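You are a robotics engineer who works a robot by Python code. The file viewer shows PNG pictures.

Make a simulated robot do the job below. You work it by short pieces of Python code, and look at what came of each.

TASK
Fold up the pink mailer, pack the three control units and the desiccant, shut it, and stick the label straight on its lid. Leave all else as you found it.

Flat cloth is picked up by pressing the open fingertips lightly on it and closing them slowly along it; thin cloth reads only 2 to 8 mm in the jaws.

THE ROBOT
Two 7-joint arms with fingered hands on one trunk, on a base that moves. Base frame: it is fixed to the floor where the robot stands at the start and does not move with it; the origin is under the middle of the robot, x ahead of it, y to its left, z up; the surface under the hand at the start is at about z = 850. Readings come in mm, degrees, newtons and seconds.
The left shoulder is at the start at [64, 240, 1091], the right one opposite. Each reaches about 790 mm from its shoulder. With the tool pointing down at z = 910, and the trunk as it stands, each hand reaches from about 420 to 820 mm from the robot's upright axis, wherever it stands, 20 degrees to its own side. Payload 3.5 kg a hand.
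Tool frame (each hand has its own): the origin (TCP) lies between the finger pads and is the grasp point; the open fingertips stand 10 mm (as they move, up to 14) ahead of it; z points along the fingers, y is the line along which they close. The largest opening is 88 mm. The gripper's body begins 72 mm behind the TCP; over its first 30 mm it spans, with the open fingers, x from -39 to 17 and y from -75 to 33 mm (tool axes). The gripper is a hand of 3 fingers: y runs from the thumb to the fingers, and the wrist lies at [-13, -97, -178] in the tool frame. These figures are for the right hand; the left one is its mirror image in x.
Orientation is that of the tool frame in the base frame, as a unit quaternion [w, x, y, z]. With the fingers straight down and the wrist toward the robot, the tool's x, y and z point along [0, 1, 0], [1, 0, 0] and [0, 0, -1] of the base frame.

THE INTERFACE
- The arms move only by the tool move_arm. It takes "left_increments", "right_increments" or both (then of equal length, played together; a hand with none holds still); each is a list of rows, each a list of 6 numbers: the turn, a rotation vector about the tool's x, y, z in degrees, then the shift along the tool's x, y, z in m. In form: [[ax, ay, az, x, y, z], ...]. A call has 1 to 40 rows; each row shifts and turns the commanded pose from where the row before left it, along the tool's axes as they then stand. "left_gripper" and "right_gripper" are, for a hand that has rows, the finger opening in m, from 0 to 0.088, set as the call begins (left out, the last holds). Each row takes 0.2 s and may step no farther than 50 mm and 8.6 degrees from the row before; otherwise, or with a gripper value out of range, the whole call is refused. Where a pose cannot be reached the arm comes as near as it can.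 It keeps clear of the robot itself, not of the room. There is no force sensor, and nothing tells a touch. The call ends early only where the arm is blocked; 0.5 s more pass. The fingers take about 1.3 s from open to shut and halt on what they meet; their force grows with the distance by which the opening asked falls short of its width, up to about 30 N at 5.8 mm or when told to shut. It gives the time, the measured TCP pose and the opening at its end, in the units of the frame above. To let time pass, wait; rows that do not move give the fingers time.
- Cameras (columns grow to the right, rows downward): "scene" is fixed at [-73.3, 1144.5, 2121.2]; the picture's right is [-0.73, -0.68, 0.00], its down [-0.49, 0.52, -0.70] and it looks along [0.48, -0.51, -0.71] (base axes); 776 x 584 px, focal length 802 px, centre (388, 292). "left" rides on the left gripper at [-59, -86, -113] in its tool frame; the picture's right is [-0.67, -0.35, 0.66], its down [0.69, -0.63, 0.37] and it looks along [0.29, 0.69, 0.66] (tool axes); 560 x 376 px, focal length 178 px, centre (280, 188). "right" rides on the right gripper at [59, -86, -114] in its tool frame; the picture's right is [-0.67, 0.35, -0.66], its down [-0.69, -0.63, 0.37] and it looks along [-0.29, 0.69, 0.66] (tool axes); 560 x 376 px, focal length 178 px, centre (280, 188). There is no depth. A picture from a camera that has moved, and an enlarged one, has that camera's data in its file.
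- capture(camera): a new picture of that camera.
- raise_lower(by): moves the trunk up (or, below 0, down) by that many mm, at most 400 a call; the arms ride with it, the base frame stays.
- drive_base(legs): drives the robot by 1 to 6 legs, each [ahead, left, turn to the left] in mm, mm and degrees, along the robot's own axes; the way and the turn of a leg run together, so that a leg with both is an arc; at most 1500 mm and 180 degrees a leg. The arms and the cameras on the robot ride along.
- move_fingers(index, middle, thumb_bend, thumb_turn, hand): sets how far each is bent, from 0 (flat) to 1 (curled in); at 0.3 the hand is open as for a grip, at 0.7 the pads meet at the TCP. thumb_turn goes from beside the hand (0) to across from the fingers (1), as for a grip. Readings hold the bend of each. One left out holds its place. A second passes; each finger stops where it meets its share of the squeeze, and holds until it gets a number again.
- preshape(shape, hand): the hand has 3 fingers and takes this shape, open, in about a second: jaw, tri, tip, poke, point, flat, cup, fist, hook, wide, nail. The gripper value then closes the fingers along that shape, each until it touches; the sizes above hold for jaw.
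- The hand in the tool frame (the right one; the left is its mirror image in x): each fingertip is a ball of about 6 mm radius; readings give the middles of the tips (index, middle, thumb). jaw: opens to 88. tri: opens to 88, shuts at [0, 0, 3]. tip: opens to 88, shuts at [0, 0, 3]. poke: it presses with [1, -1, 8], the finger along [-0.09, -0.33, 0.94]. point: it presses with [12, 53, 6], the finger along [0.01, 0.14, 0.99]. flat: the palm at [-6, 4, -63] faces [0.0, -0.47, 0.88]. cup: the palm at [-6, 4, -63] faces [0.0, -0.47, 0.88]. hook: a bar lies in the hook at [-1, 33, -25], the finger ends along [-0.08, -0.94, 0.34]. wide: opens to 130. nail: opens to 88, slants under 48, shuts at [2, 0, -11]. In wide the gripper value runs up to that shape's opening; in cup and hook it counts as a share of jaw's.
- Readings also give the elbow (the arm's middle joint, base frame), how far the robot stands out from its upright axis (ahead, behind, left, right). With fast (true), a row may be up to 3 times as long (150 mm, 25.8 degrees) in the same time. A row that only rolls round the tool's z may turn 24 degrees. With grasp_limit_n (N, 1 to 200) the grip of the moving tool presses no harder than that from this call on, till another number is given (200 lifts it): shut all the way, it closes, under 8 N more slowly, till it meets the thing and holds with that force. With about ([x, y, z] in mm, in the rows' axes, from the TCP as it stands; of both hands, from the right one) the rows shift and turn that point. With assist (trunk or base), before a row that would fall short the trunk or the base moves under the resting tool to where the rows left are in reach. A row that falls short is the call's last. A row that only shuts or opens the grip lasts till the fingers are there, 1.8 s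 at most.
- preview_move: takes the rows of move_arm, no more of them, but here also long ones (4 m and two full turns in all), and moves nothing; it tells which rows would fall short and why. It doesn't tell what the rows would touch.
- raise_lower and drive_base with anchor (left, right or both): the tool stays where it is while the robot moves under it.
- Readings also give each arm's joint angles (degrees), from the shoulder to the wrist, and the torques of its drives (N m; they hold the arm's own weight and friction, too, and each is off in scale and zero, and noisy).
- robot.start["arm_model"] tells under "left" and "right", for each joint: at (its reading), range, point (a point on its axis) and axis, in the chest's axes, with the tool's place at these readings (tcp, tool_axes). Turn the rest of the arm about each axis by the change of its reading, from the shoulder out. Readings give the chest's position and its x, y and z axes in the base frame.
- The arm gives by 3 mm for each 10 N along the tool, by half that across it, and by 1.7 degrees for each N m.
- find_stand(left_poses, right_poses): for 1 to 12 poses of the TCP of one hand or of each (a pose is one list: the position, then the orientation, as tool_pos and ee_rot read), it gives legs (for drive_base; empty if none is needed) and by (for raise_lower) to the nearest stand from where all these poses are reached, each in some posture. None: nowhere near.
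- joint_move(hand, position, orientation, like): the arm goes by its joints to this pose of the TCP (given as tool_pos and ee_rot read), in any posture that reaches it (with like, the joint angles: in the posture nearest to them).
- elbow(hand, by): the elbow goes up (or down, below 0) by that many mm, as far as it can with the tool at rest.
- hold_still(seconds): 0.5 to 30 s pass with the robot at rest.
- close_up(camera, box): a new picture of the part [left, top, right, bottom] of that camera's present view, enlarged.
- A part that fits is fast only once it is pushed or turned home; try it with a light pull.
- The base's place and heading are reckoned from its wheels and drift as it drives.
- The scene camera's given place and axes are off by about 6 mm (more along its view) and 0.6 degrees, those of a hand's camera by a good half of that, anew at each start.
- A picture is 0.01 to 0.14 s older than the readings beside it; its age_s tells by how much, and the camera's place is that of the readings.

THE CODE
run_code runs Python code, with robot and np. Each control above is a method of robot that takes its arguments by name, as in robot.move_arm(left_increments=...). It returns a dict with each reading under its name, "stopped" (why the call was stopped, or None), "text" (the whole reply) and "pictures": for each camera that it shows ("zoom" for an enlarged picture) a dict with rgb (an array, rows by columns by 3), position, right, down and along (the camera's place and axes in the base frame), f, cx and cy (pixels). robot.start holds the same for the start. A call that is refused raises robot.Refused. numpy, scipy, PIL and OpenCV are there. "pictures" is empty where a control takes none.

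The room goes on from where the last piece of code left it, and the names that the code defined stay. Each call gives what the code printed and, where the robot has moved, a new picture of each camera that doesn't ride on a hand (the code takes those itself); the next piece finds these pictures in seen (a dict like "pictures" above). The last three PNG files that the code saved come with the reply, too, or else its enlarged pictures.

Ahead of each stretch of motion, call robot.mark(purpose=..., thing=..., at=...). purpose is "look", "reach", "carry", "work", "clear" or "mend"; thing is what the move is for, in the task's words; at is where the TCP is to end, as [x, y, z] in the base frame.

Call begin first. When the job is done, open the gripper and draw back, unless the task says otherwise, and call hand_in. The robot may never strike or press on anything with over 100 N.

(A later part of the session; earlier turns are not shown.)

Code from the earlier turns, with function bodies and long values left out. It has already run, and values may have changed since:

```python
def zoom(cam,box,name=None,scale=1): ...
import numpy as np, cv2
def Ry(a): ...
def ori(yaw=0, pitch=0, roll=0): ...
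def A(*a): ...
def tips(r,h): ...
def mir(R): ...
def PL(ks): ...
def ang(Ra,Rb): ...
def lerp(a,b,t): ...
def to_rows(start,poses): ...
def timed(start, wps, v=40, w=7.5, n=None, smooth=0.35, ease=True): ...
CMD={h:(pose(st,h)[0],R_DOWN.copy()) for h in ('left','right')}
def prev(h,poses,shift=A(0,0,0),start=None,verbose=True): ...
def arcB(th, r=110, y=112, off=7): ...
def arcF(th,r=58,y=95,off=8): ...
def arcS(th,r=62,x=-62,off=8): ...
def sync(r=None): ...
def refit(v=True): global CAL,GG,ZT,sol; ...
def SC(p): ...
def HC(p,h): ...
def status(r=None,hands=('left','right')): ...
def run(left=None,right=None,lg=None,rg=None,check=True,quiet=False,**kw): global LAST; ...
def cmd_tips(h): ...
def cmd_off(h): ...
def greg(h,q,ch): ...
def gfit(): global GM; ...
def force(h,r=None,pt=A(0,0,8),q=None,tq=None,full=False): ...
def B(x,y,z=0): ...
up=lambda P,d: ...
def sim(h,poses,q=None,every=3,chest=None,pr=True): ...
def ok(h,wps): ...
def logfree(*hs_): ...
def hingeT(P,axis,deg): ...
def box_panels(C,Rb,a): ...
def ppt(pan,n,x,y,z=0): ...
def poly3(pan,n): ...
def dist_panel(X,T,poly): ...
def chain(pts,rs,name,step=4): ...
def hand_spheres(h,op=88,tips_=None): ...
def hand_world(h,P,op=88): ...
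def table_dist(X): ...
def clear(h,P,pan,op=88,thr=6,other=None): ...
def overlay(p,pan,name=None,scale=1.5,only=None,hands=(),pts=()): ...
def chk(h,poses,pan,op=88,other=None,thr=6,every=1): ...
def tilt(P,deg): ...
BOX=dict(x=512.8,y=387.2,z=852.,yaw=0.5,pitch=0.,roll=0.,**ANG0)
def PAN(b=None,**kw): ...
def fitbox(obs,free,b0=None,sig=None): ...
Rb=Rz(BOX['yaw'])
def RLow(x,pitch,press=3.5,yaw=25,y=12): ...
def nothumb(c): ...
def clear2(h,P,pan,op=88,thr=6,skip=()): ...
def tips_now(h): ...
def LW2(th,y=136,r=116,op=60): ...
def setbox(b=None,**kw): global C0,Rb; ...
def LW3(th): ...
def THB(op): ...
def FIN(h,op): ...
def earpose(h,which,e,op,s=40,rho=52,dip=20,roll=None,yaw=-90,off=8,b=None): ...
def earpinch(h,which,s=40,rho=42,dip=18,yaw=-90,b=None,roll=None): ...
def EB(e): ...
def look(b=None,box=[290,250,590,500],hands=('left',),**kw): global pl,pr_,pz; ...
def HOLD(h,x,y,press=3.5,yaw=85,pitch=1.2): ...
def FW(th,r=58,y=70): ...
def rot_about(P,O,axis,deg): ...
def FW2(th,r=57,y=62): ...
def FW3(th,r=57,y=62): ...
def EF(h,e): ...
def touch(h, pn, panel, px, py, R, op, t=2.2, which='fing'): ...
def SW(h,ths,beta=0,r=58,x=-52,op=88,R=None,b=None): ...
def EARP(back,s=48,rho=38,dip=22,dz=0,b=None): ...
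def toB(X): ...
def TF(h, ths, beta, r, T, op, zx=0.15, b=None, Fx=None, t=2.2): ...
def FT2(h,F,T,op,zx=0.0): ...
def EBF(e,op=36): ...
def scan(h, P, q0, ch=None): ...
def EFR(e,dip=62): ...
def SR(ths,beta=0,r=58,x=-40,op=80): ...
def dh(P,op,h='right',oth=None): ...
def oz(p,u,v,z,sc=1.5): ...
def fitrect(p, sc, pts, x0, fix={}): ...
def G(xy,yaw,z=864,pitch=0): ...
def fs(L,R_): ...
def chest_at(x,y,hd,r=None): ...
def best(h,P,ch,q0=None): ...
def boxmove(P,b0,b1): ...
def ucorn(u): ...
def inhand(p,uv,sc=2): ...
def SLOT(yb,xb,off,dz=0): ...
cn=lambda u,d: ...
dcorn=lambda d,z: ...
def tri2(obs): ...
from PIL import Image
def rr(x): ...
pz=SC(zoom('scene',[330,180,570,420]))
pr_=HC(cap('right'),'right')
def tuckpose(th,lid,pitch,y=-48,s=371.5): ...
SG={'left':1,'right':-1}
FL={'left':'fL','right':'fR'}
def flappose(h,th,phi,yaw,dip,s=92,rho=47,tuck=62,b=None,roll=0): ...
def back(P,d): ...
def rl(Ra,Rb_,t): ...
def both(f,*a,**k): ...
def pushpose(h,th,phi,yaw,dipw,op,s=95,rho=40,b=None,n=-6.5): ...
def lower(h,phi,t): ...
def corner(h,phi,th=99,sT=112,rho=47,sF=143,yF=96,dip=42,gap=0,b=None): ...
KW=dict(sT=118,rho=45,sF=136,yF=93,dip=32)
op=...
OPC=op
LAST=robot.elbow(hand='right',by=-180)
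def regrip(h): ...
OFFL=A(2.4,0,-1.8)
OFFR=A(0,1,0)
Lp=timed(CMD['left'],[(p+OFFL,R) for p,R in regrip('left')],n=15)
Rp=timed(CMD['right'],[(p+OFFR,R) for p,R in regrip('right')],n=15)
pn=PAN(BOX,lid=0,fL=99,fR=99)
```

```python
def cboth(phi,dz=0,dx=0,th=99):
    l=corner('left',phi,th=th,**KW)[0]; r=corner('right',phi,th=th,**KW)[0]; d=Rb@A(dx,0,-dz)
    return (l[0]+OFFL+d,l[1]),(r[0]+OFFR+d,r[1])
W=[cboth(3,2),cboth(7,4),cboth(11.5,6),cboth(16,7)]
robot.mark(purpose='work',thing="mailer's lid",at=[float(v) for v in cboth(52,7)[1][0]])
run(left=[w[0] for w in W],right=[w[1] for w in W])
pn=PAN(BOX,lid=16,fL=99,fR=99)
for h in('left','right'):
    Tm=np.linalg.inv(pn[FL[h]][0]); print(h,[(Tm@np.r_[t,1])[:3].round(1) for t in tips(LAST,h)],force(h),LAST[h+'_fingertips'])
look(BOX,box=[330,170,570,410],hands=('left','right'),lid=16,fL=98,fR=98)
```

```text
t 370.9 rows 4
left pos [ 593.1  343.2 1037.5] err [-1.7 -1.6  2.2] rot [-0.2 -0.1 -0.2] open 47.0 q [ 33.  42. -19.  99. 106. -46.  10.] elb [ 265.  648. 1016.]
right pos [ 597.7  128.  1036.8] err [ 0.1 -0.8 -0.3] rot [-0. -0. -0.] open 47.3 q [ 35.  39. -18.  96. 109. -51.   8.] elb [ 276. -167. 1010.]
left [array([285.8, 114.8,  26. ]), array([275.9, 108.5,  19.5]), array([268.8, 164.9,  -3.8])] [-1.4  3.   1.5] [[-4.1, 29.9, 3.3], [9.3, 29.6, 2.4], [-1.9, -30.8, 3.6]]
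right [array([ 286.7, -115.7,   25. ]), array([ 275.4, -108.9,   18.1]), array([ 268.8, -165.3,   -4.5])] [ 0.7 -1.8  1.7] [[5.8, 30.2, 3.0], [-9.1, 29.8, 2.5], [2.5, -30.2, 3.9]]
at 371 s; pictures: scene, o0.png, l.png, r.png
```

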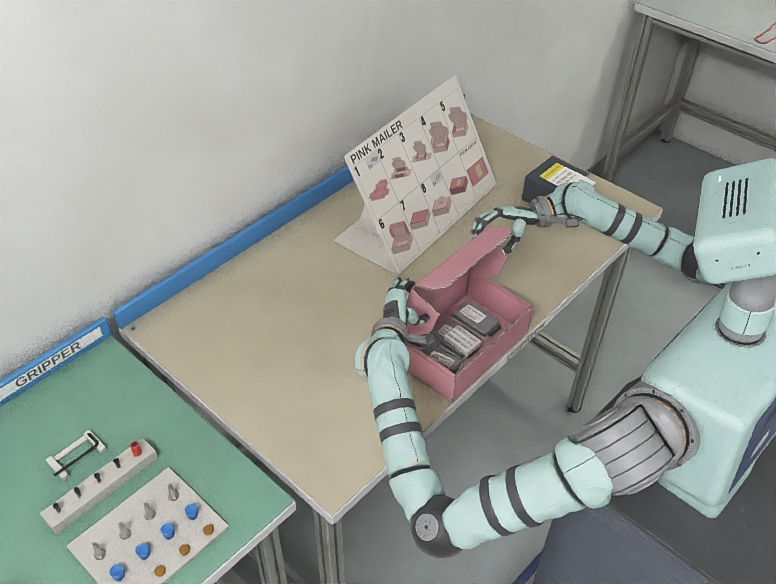

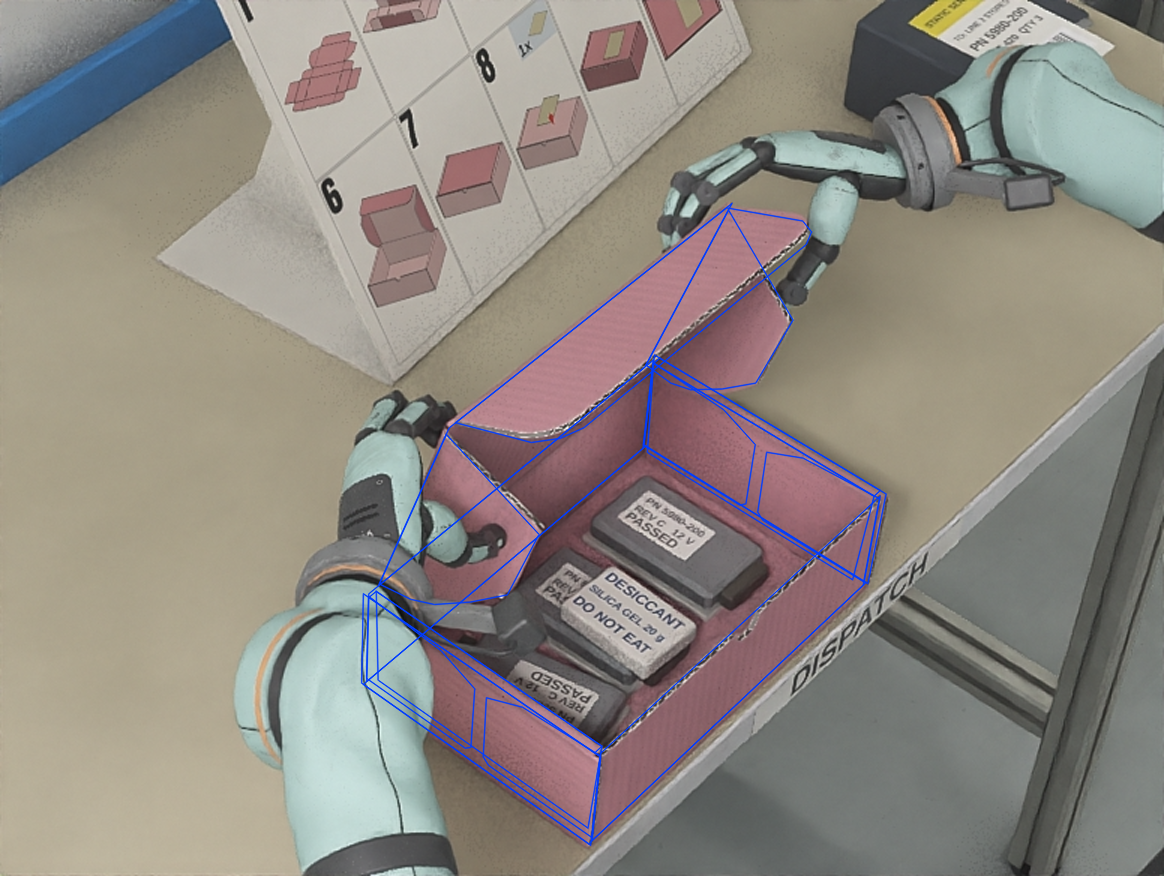

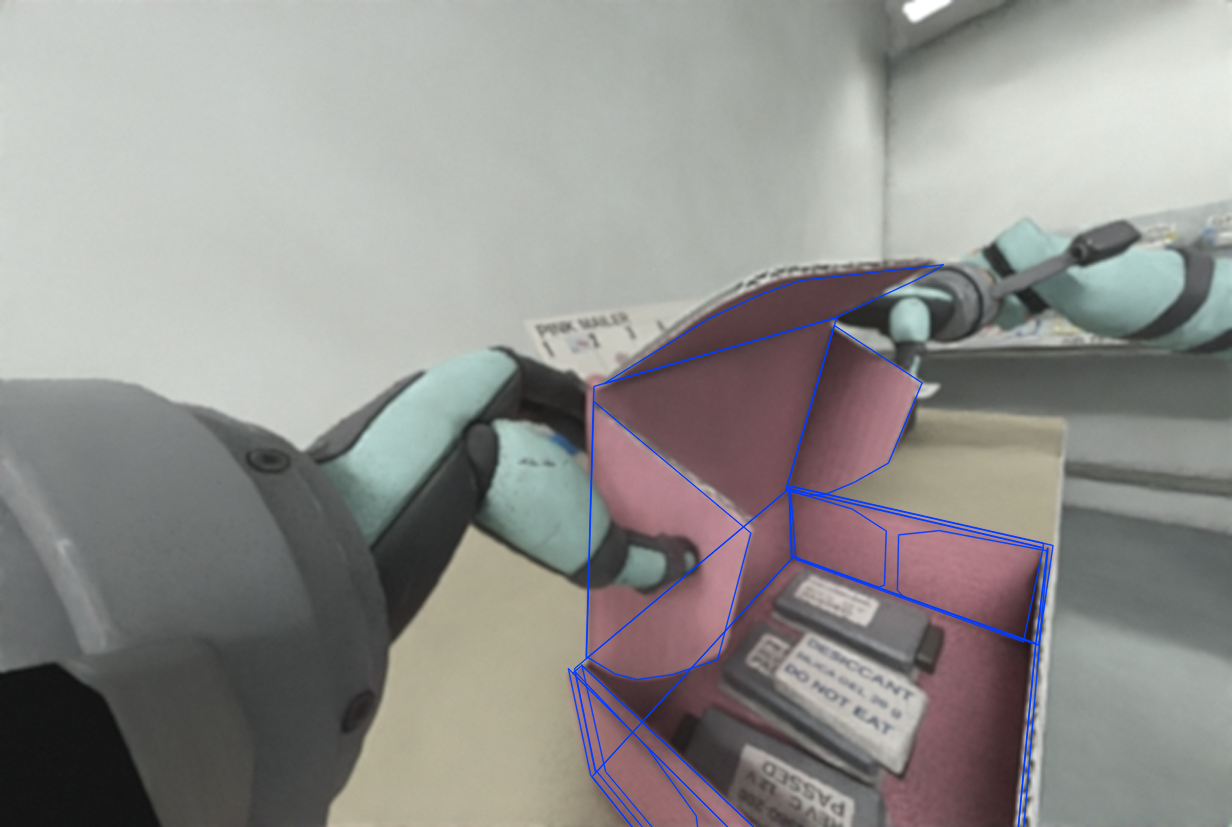

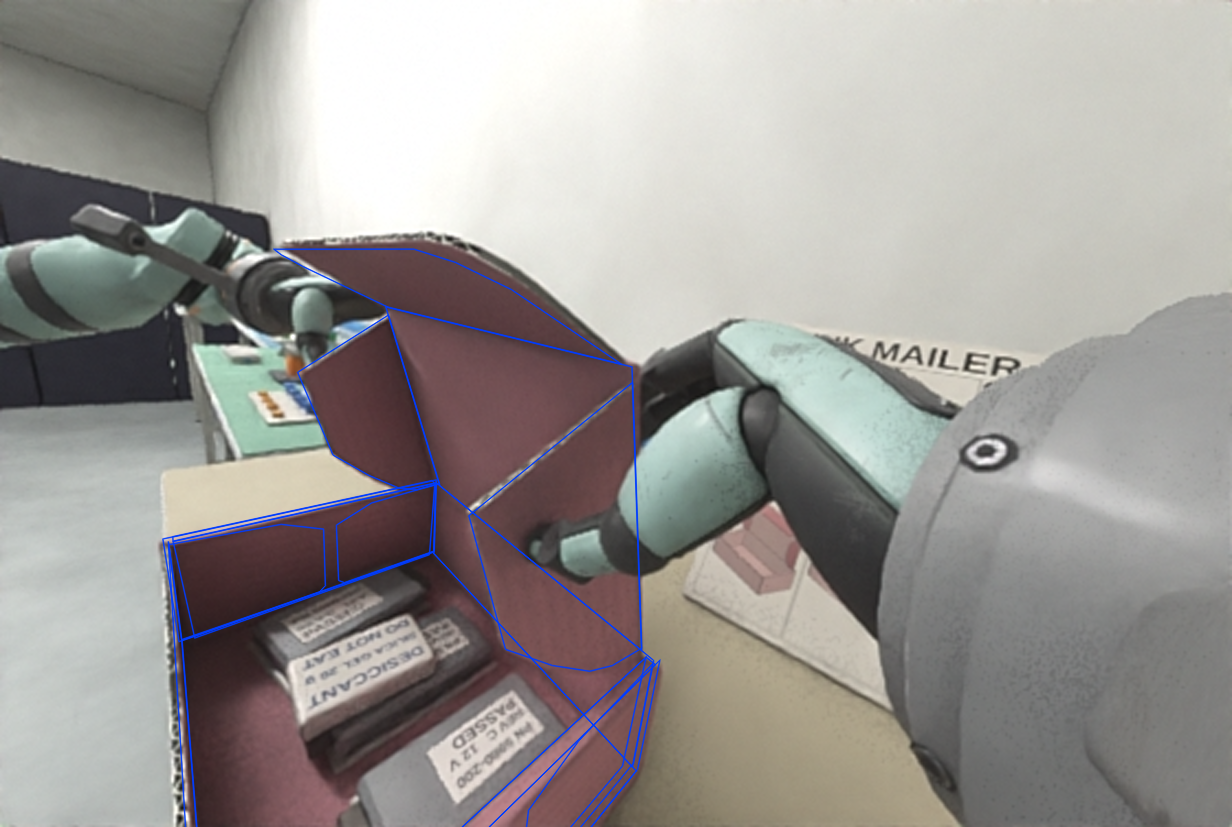

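```python
W=[cboth(p,7,th=98) for p in (20,25.5,31.5,37.5,43.5,49,53)]
for w,p in zip(W[-2:],(49,53)): print(clear2('left',w[0],{k:v for k,v in PAN(BOX,lid=p,fL=98).items() if k in('sL','tL','front','tuck')},OPC,15))
run(left=[w[0] for w in W],right=[w[1] for w in W])
pn=PAN(BOX,lid=53,fL=98,fR=98)
for h in('left','right'):
    Tm=np.linalg.inv(pn[FL[h]][0]); print(h,[(Tm@np.r_[t,1])[:3].round(1) for t in tips(LAST,h)],force(h),LAST[h+'_fingertips'])
look(BOX,box=[360,200,560,400],hands=('left','right'),lid=54,fL=96,fR=96)
```

```text
['tuck:idx0 5']
['tuck:idx0 4']
t 372.9 rows 7
left pos [533.7 342.5 981.6] err [-1.  -1.2  1.1] rot [ 0.2 -0.4 -0.1] open 47.0 q [ 11.  21.  -5. 104. 120. -51. -53.] elb [163. 577. 919.]
right pos [538.  125.4 983.2] err [ 0.4 -1.6  0.9] rot [-0.1 -0.2 -0.1] open 36.8 q [ 14.  20.  -4. 101. 122. -56. -51.] elb [ 171. -103.  923.]
left [array([286.6, 118.5,  25. ]), array([276.8, 112.2,  18.3]), array([268.2, 166.4,  -7. ])] [ 0.   2.3 -0.8] [[-4.1, 29.9, 3.3], [9.3, 29.6, 2.4], [1.2, -30.3, 2.0]]
right [array([ 287.8, -119.8,   23.1]), array([ 276.3, -115.9,   14.1]), array([ 272. , -159.4,   -5.1])] [ 1.4 -0.9  2.5] [[4.9, 27.8, 4.1], [-9.7, 24.0, 3.0], [-1.0, -22.9, 2.0]]
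at 373 s; pictures: scene, o0.png, l.png, r.png
```

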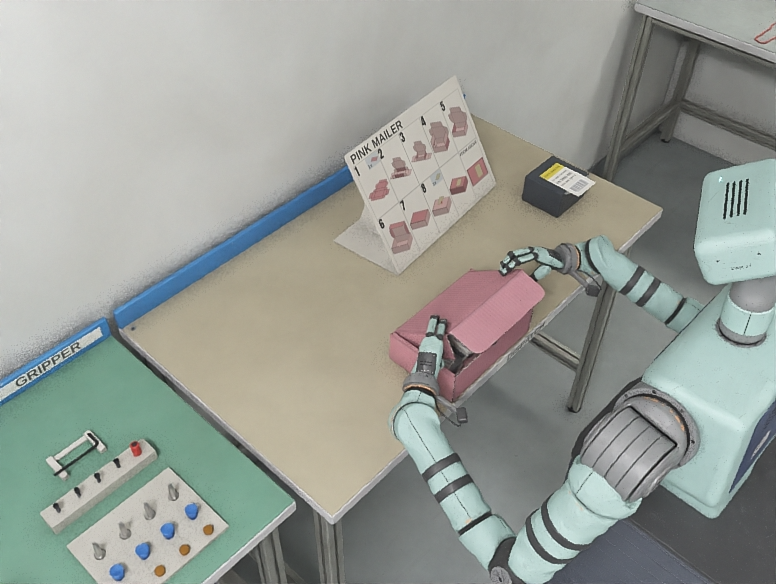

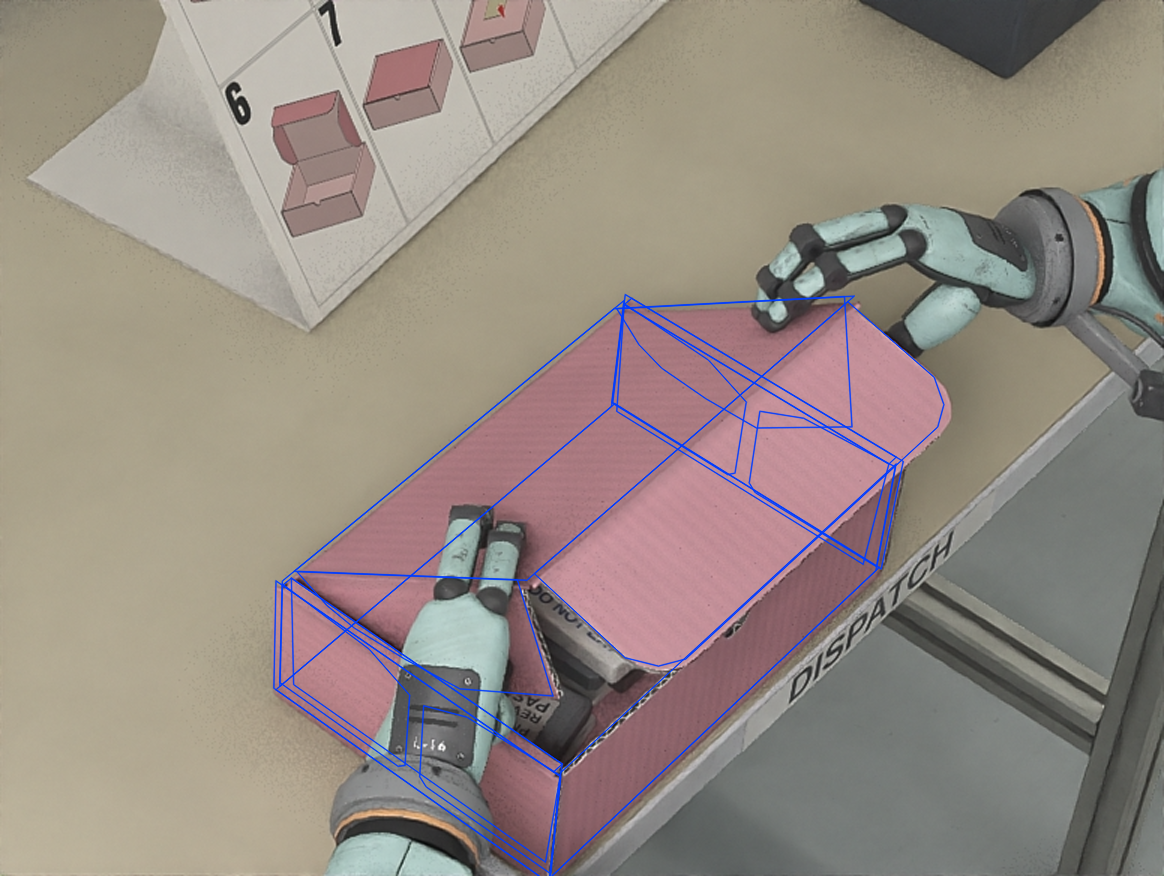

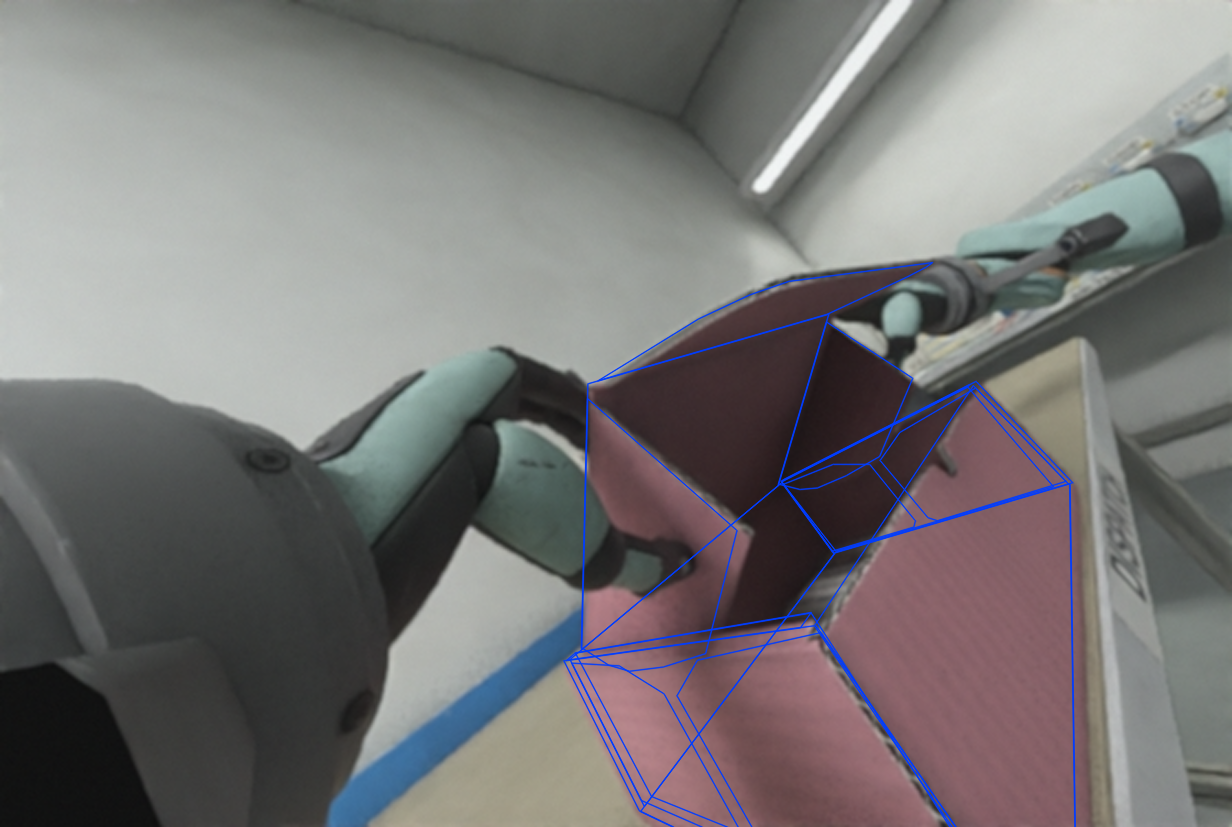

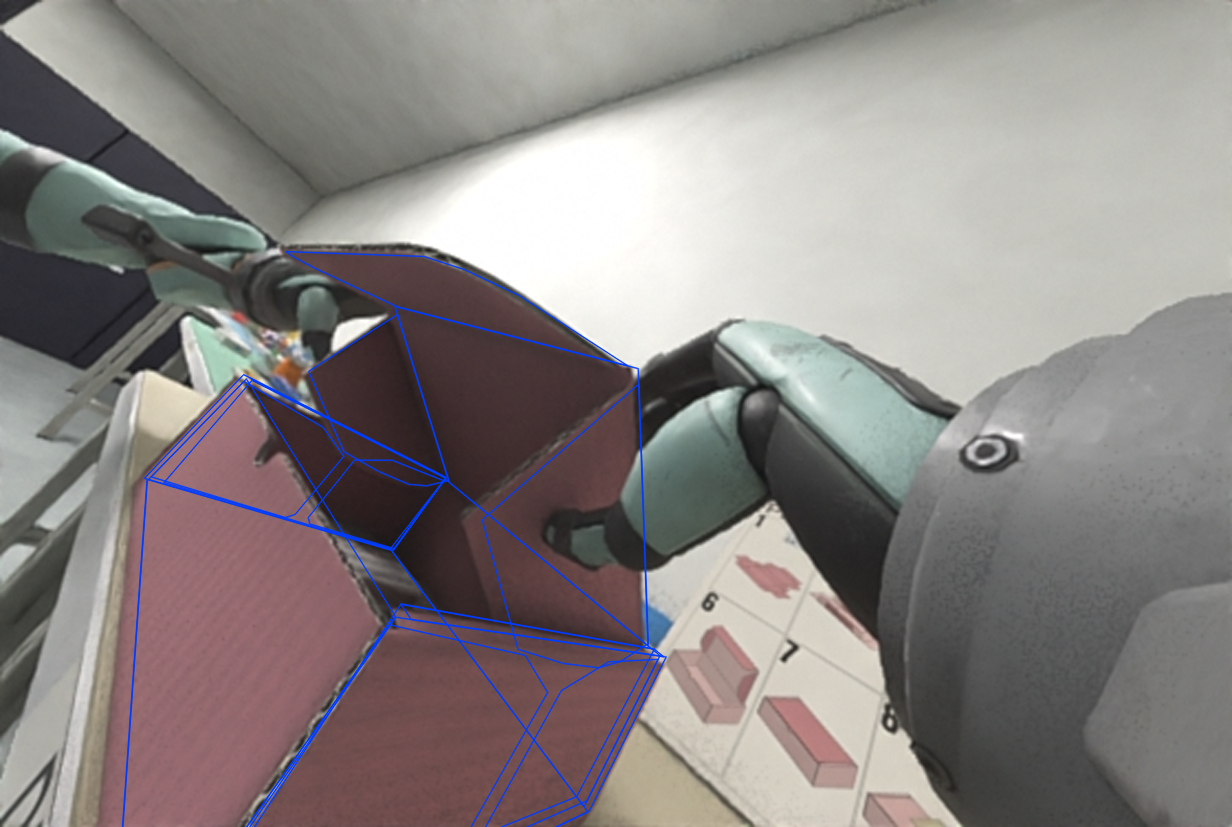

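```python
setbox(BOX,lid=55,fL=90,fR=90,tuck=51)
def lidpt(phi,a,n,y):
    p=np.radians(phi); ah=A(-np.sin(p),0,np.cos(p)); nh=A(np.cos(p),0,np.sin(p))
    v=A(81.7,y,74.8)+ah*(159.5+a)+nh*n; return B(*v)
def thumb_an(th,d,off=7.0):
    t=np.radians(th); return d*np.cos(t)+off*np.sin(t), -d*np.sin(t)+off*np.cos(t)
OPT=54; YP=22
def tuckpush(phi,a,n,rel=50,op=OPT,y=None):
    R=Rb@ori(0,rel-(90-phi)); return (lidpt(phi,a,n,YP if y is None else y)-R@A(0,-op/2-6.7,2.5),R)
Rs=Rb@Ry(-12)@ori(-90,20); print((Rb.T@Rs).round(2).T)
for x in (98,100,102,104,106):
    P=(B(x,36,46),Rs); print(x,clear2('left',P,PAN(BOX),88,8))
a,n=thumb_an(51,53,22); PRE=tuckpush(52,a,n); print(toB(PRE[0]).round(),clear2('right',PRE,PAN(BOX,lid=50),OPT,25))
for phi,th,d in[(54,51,53),(55,75,48),(57,106,43),(72,104,43)]:
    P=tuckpush(phi,*thumb_an(th,d)); print(phi,th,toB(P[0]).round(),clear2('right',P,PAN(BOX,lid=phi,tuck=th),OPT,10),dh(P,OPT,'right',hand_world('left',(B(102,36,46),Rs),88)))
```

```text
[[ 1.   0.   0.2]
 [-0.1 -0.9  0.3]
 [ 0.2 -0.3 -0.9]]
98 ['back:idx1 -5', 'back:thb0 -5', 'lid:idx1 -5', 'lid:thb0 -5']
100 ['back:idx1 -3', 'back:thb0 -3', 'lid:idx1 -3', 'lid:thb0 -3']
102 ['back:idx1 -1', 'back:thb0 -2', 'lid:idx1 -1', 'lid:thb0 -2']
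104 ['back:idx1 0', 'back:thb0 0', 'lid:idx1 0', 'lid:thb0 0']
106 ['back:idx1 2', 'back:thb0 2', 'lid:idx1 2', 'lid:thb0 2']
[-68.  22. 192.] ['lid:idx2 12', 'lid:mid2 12', 'tuck:idx2 12', 'tuck:mid2 12', 'tuck:thb2 10']
54 51 [-68.  22. 172.] ['lid:idx2 7', 'lid:mid2 7', 'tuck:idx2 8', 'tuck:mid2 8', 'tuck:thb2 1'] 114
55 75 [-58.  22. 152.] ['lid:idx2 -1', 'lid:mid2 -1', 'tuck:thb2 0'] 97
57 106 [-40.  22. 135.] ['lid:idx2 -0', 'lid:mid2 0', 'tuck:thb2 -1'] 75
72 104 [-53.  22. 102.] ['front:thb2 1', 'lid:idx2 -0', 'lid:mid2 0', 'tuck:thb2 -0'] 86
at 373 s; pictures: none, as the robot has not moved
```

```python
STOP=(B(105.5,36,47),Rs)
L0=CMD['left'][1]; R0=CMD['right'][1]; l0=toB(CMD['left'][0]); r0=toB(CMD['right'][0]); print(l0.round(),r0.round())
Lw=[(B(l0[0]+2,l0[1]+22,l0[2]+6),L0),(B(5,165,150),rl(L0,Rs,0.2)),(B(75,140,150),rl(L0,Rs,0.6)),(B(116,62,112),Rs),(B(114,38,66),Rs),STOP]
Lp=timed(CMD['left'],Lw,v=30)
PRE=tuckpush(50,*thumb_an(51,53,26))
Rw=[(B(r0[0]+2,r0[1]-22,r0[2]+6),R0),(B(-35,-152,185),rl(R0,PRE[1],0.2)),(B(-55,-125,238),rl(R0,PRE[1],0.55)),(B(-66,-30,228),rl(R0,PRE[1],0.9)),PRE]
Rp=timed(CMD['right'],Rw,v=30)
n=max(len(Lp),len(Rp)); Lp=timed(CMD['left'],Lw,n=n); Rp=timed(CMD['right'],Rw,n=n)
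print(n,ok('left',Lp),ok('right',Rp))
for i in range(n):
    c=set()
    for lid in((55,) if i<2 else (44,55)):
        pn=PAN(BOX,lid=lid)
        c|=set(['L'+s for s in clear2('left',Lp[i],pn,min(88,47+14*(i+1)),10)])|set(['R'+s for s in clear2('right',Rp[i],pn,OPT,10)])
    print(i,toB(Lp[i][0]).round(),toB(Rp[i][0]).round(),sorted(c))
oL=sim('left',Lp,every=4); oR=sim('right',Rp,every=3)
pp=[tuckpush(phi,*thumb_an(th,d)) for phi,th,d in[(54,51,53),(55,75,48),(57,106,43),(64,104,43),(72,104,43)]]+[tuckpush(p,9,-43,rel=50-(p-72)*0.3) for p in(74,82,90)]
o=sim('right',pp,q=oR[-1][0],every=1)
```

```text
[-28. 109. 128.] [ -30. -108.  130.]
13 every row is in reach every row is in reach
0 [-26. 123. 133.] [ -29. -123.  136.] ['Llid:idx2 9', 'RfR:idx2 9', 'RfR:thb2 9', 'Rlid:idx2 7']
1 [-12. 145. 141.] [ -31. -139.  156.] []
2 [  5. 159. 148.] [ -34. -147.  177.] []
3 [ 24. 158. 150.] [ -39. -147.  195.] []
4 [ 44. 151. 150.] [ -44. -140.  209.] []
5 [ 63. 143. 149.] [ -49. -133.  223.] []
6 [ 78. 130. 145.] [ -54. -123.  234.] []
7 [ 91. 110. 135.] [ -58. -103.  236.] []
8 [102.  88. 125.] [-60. -78. 233.] []
9 [111.  68. 111.] [-63. -53. 230.] []
10 [115.  51.  89.] [-65. -26. 224.] []
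11 [111.  39.  61.] [-65.   6. 210.] []
12 [106.  36.  47.] [-65.  22. 201.] ['Lback:idx1 2', 'Lback:thb0 2', 'Llid:idx1 2', 'Llid:thb0 2', 'Rlid:idx2 8', 'Rlid:mid2 7', 'Rtuck:idx2 7', 'Rtuck:mid2 7', 'Rtuck:thb2 3']
0 [ 12.  21.  -2. 103. 122. -55. -51.] elb [164. 577. 922.] 
4 [ 33.  28.  -0.  84. 123. -79. -44.] elb [270. 595. 980.] 
8 [ 55.  23. -11.  58. 114. -90. -51.] elb [ 359.  538. 1048.] 
12 [ 59.  14. -13.  41. 105. -85. -66.] elb [ 370.  483. 1052.] 
0 [ 14.  20.  -1. 101. 122. -58. -49.] elb [ 173. -106.  923.] 
3 [ 16.  41.  -9. 122.  80. -40.   4.] elb [ 178. -198.  978.] 
6 [ 29.  39. -13. 136.  59. -81.  57.] elb [ 245. -177.  994.] 
9 [  54.   32.  -36.  133.   67. -127.  105.] elb [ 348. -107. 1053.] 
12 [  80.   27.  -63.  116.   85. -134.  139.] elb [ 406.  -40. 1158.] 
0 [  78.   27.  -68.  118.   76. -132.  141.] elb [ 402.  -43. 1141.] 
1 [  74.   26.  -69.  116.   68. -128.  136.] elb [ 397.  -45. 1122.] 
2 [  72.   25.  -70.  113.   59. -122.  131.] elb [ 392.  -46. 1107.] 
3 [  66.   24.  -73.  115.   47. -125.  132.] elb [ 379.  -46. 1077.] 
4 [  60.   22.  -76.  114.   31. -124.  132.] elb [ 361.  -47. 1045.] 
5 [  55.   21.  -75.  116.   26. -125.  129.] elb [ 346.  -46. 1023.] 
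6 [  52.   20.  -79.  113.   13. -121.  129.] elb [ 331.  -48. 1005.] 
7 [  48.   19.  -82.  107.    1. -116.  129.] elb [316. -48. 989.]
at 373 s; pictures: scene
```

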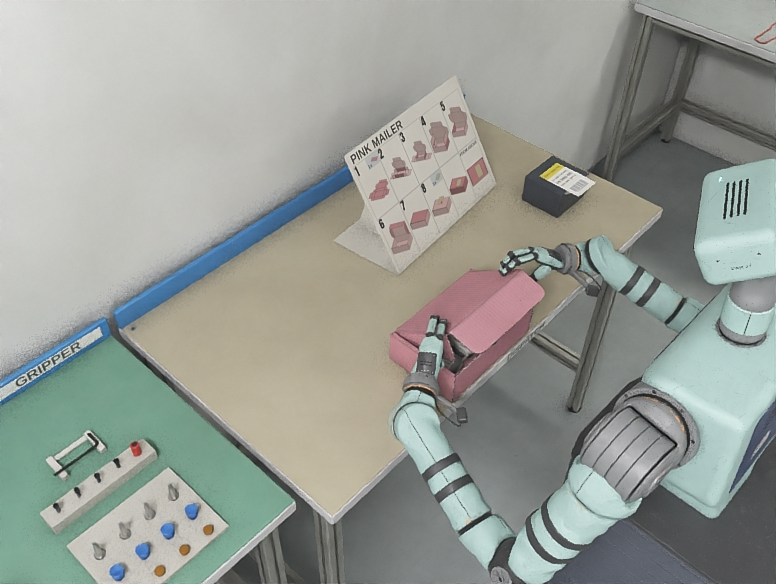

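```python
r1=(CMD['right'][0]-R0[:,1]*5+Rb@A(0,-3,0),R0); r2=(CMD['right'][0]-R0[:,1]*7+Rb@A(0,-9,0),R0)
l1=(CMD['left'][0]+Rb@A(0,3,0),L0); l2=(CMD['left'][0]+Rb@A(0,10,1),L0)
Rw[0]=(B(r0[0]-1,r0[1]-24,r0[2]+4),R0)
Lp=[l1,l2]+timed(l2,Lw[1:],n=14); Rp=[r1,r2]+timed(r2,Rw,n=14)
for i in range(4): print(toB(Lp[i][0]).round(),toB(Rp[i][0]).round(),clear2('left',Lp[i],PAN(BOX),min(88,47+14*(i+1)),8),clear2('right',Rp[i],PAN(BOX),OPT,8))
robot.mark(purpose='reach',thing="mailer's tuck flap",at=[float(v) for v in PRE[0]])
run(left=Lp,right=Rp,lg=88,rg=OPT)
print(force('left'),force('right'),LAST['right_fingertips'],LAST['left_fingertips'])
look(BOX,box=[360,200,560,400],hands=('left','right'),lid=50)
```

```text
[-28. 112. 128.] [ -32. -113.  126.] ['lid:idx2 4', 'fL:idx1 7', 'fL:thb2 -1'] ['lid:idx2 -3', 'lid:mid2 3', 'tuck:idx1 6', 'fR:idx1 1', 'fR:thb2 -2']
[-28. 119. 129.] [ -33. -119.  124.] [] ['lid:idx2 -5', 'lid:mid2 1', 'fR:idx1 -2', 'fR:mid2 5', 'fR:thb2 5']
[-20. 129. 134.] [ -32. -130.  135.] [] ['lid:idx2 4', 'fR:idx2 6']
[ -5. 148. 143.] [ -33. -140.  156.] [] []
t 376.7 rows 16
left pos [667.8 272.9 899. ] err [-2.2 -1.2  0. ] rot [-0.3 -0.  -0.2] open 81.9 q [ 59.  19. -26.  45. 114. -78. -66.] elb [ 371.  504. 1055.]
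right pos [ 499.7  256.3 1052.7] err [-0.5  0.3 -0.3] rot [-0.2 -0.6 -0.3] open 55.6 q [  59.    9.  -43.  117.   78. -162.  131.] elb [ 359.   14. 1040.]
[ 0.3 -0.2  0.2] [-2.8 -2.6  2.6] [[4.8, 30.9, 3.0], [-10.3, 33.8, 2.9], [-0.6, -35.2, 3.2]] [[-4.5, 48.3, 3.4], [8.6, 50.1, 3.2], [0.3, -49.9, 0.6]]
at 378 s; pictures: scene, o0.png, l.png, r.png
```

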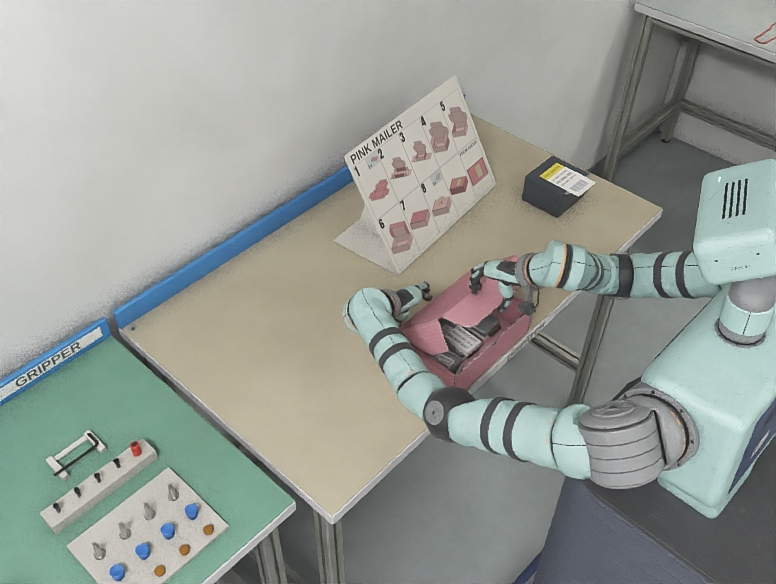

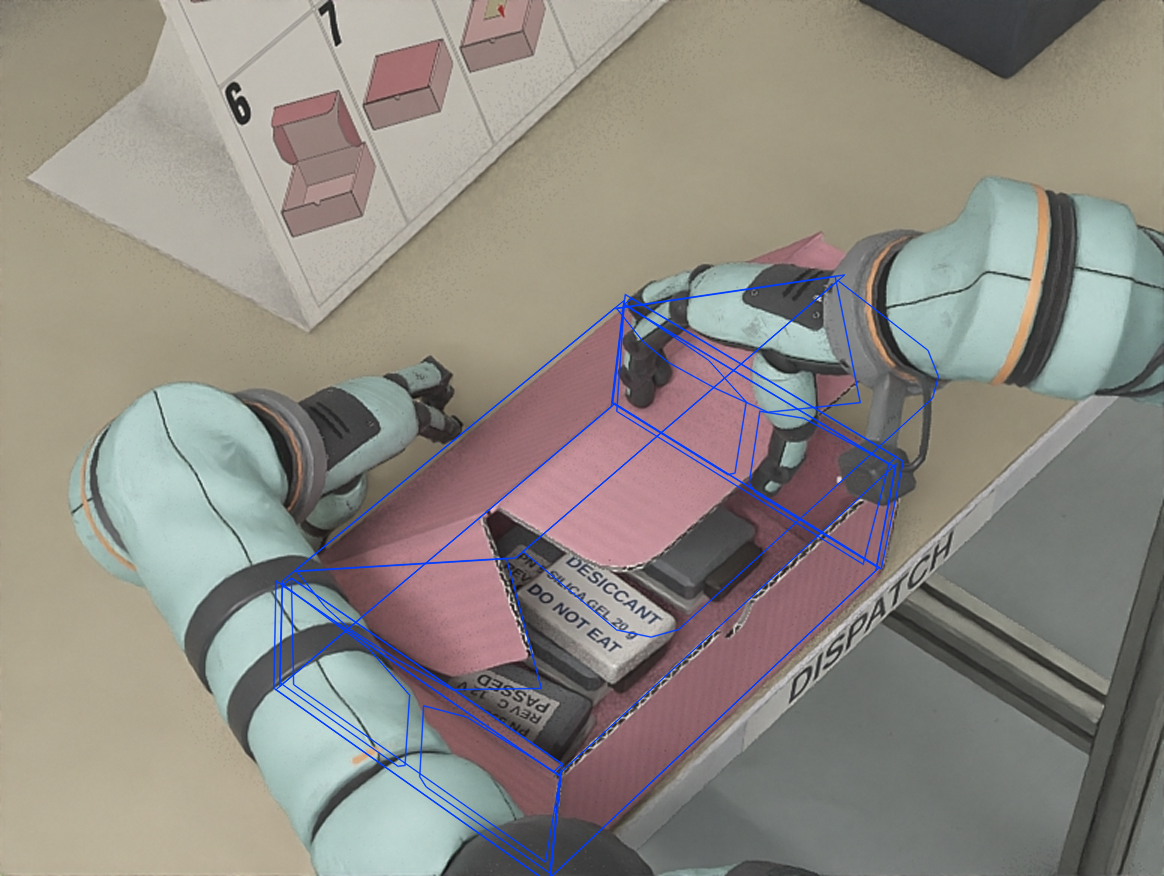

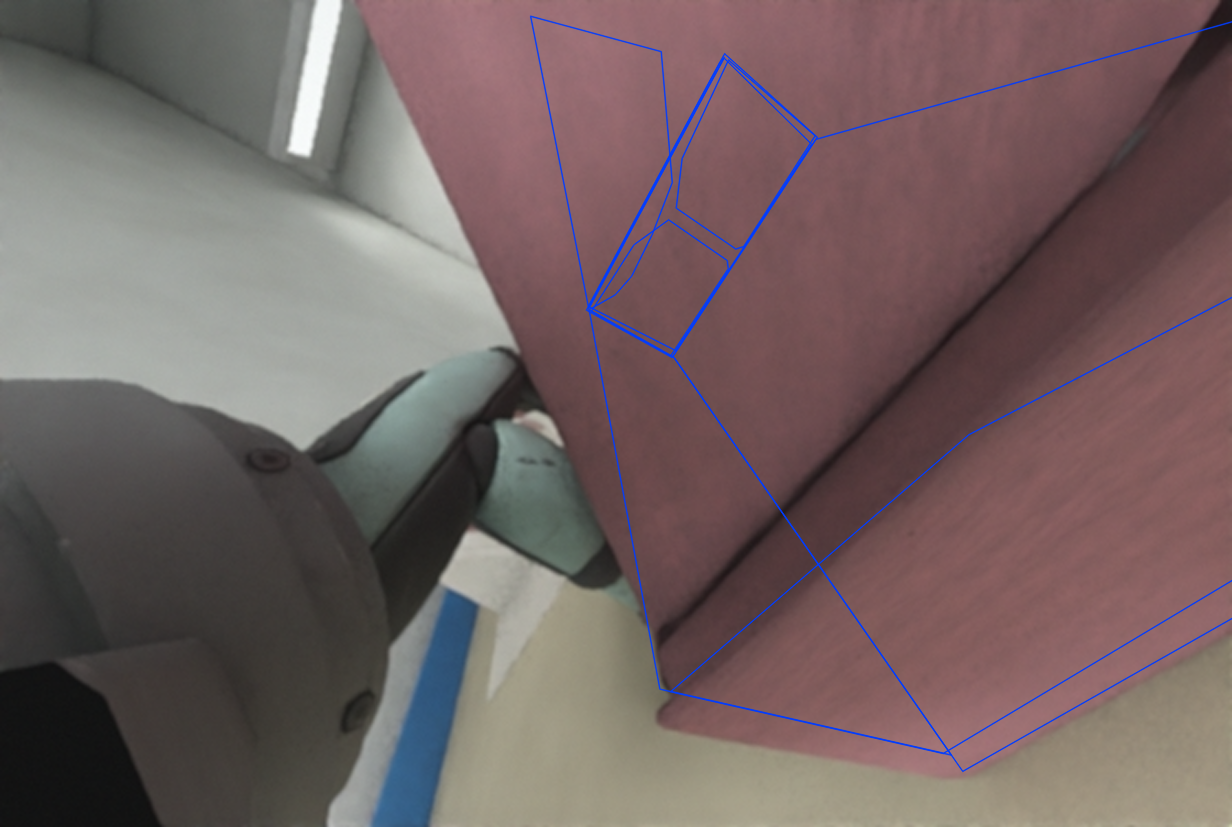

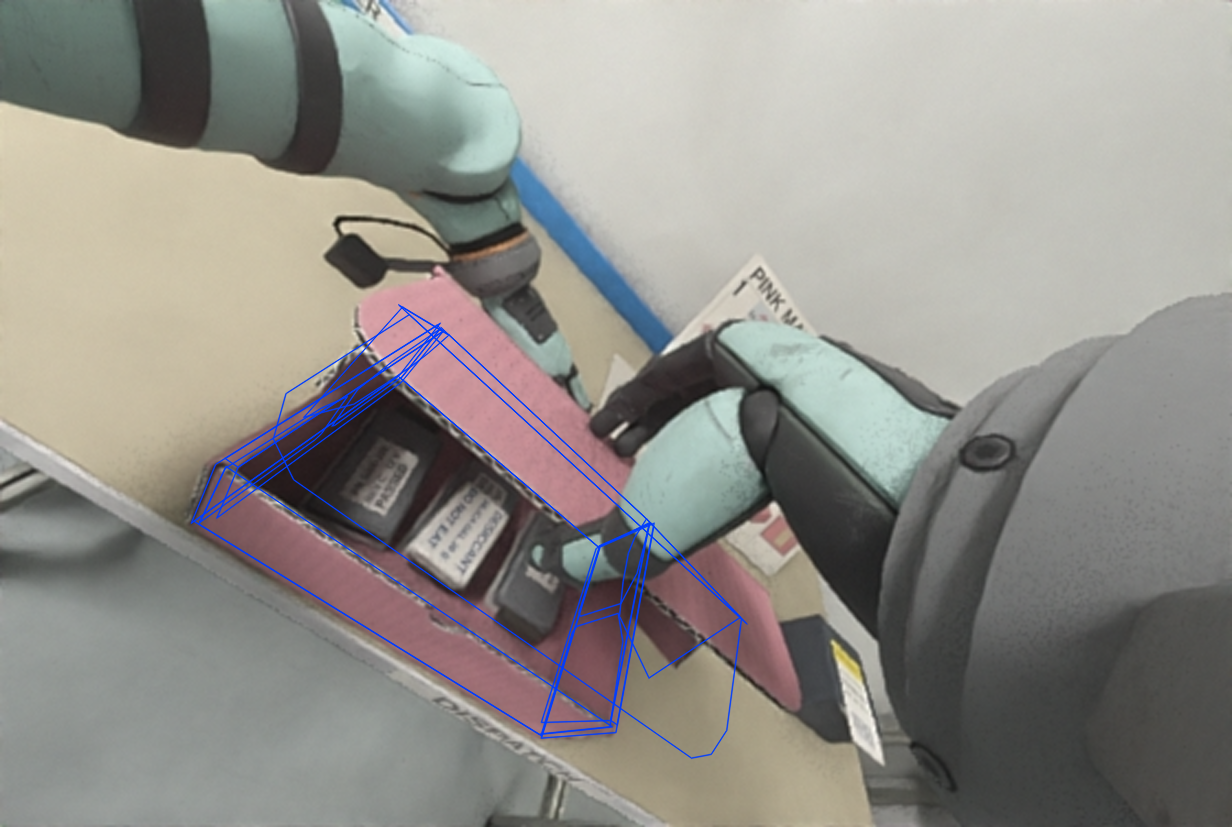

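```python
obs=[(pz,1.5,[('lid',316,117.3,487,513),('lid',316,-117.3,821,233),('fL',287,183,527,659),('front',-156.5,125.3,562,772)]),
(pr_,2.2,[('lid',316,117.3,438,270),('fR',287,-183,678,665),('front',-156.5,125.3,216,465),('front',-156.5,-125.3,612,725)])]
b=fitbox(obs,['x','y','yaw','lid','fL','fR'],b0={**BOX,'lid':41},sig={'x':2,'y':2,'yaw':1,'fL':2,'fR':2})
for th in (50,55,60):
    Tm=np.linalg.inv(PAN(b,tuck=th)['tuck'][0]); print(th,[(Tm@np.r_[t,1])[:3].round(1) for t in tips(LAST,'right')])
print([toB(t).round(1) for t in tips(LAST,'right')],[toB(t).round(1) for t in tips(LAST,'left')])
look(b,box=[400,220,560,380],hands=('right',),tuck=53)
Image.fromarray(zoom('right',[190,170,350,290])['rgb']).resize((1120,752)).save('t.png')
```

```text
{'x': 565.2, 'y': 236.5, 'yaw': 1.6, 'lid': 42.0, 'fL': 86.8, 'fR': 87.1} res [ 0.9  1.  -0.6  0.5  0.3 -0.3 -0.5  1.   0.3 -1.9 -0.2 -0.3  4.4  0.8 -0.3  0.6]
50 [array([324.1,  26.1, -10.7]), array([321.3,  11. , -11.3]), array([389.5,  21.2,  -0.8])]
55 [array([323.1,  26.1, -11.4]), array([320.3,  11. , -11.7]), array([389.1,  21.2,  -7.2])]
60 [array([322.1,  26.1, -11.9]), array([319.3,  11. , -12. ]), array([388.2,  21.2, -13.5])]
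[array([-34.2,  27. , 203.4]), array([-31.5,  11.8, 204.1]), array([-99.2,  21.8, 191.1])] [array([ 95.9, -11.7,  59.3]), array([108.6, -13.3,  62.8]), array([107.4,  81.4,  29.6])]
at 382 s; pictures: o0.png, r.png, t.png
```

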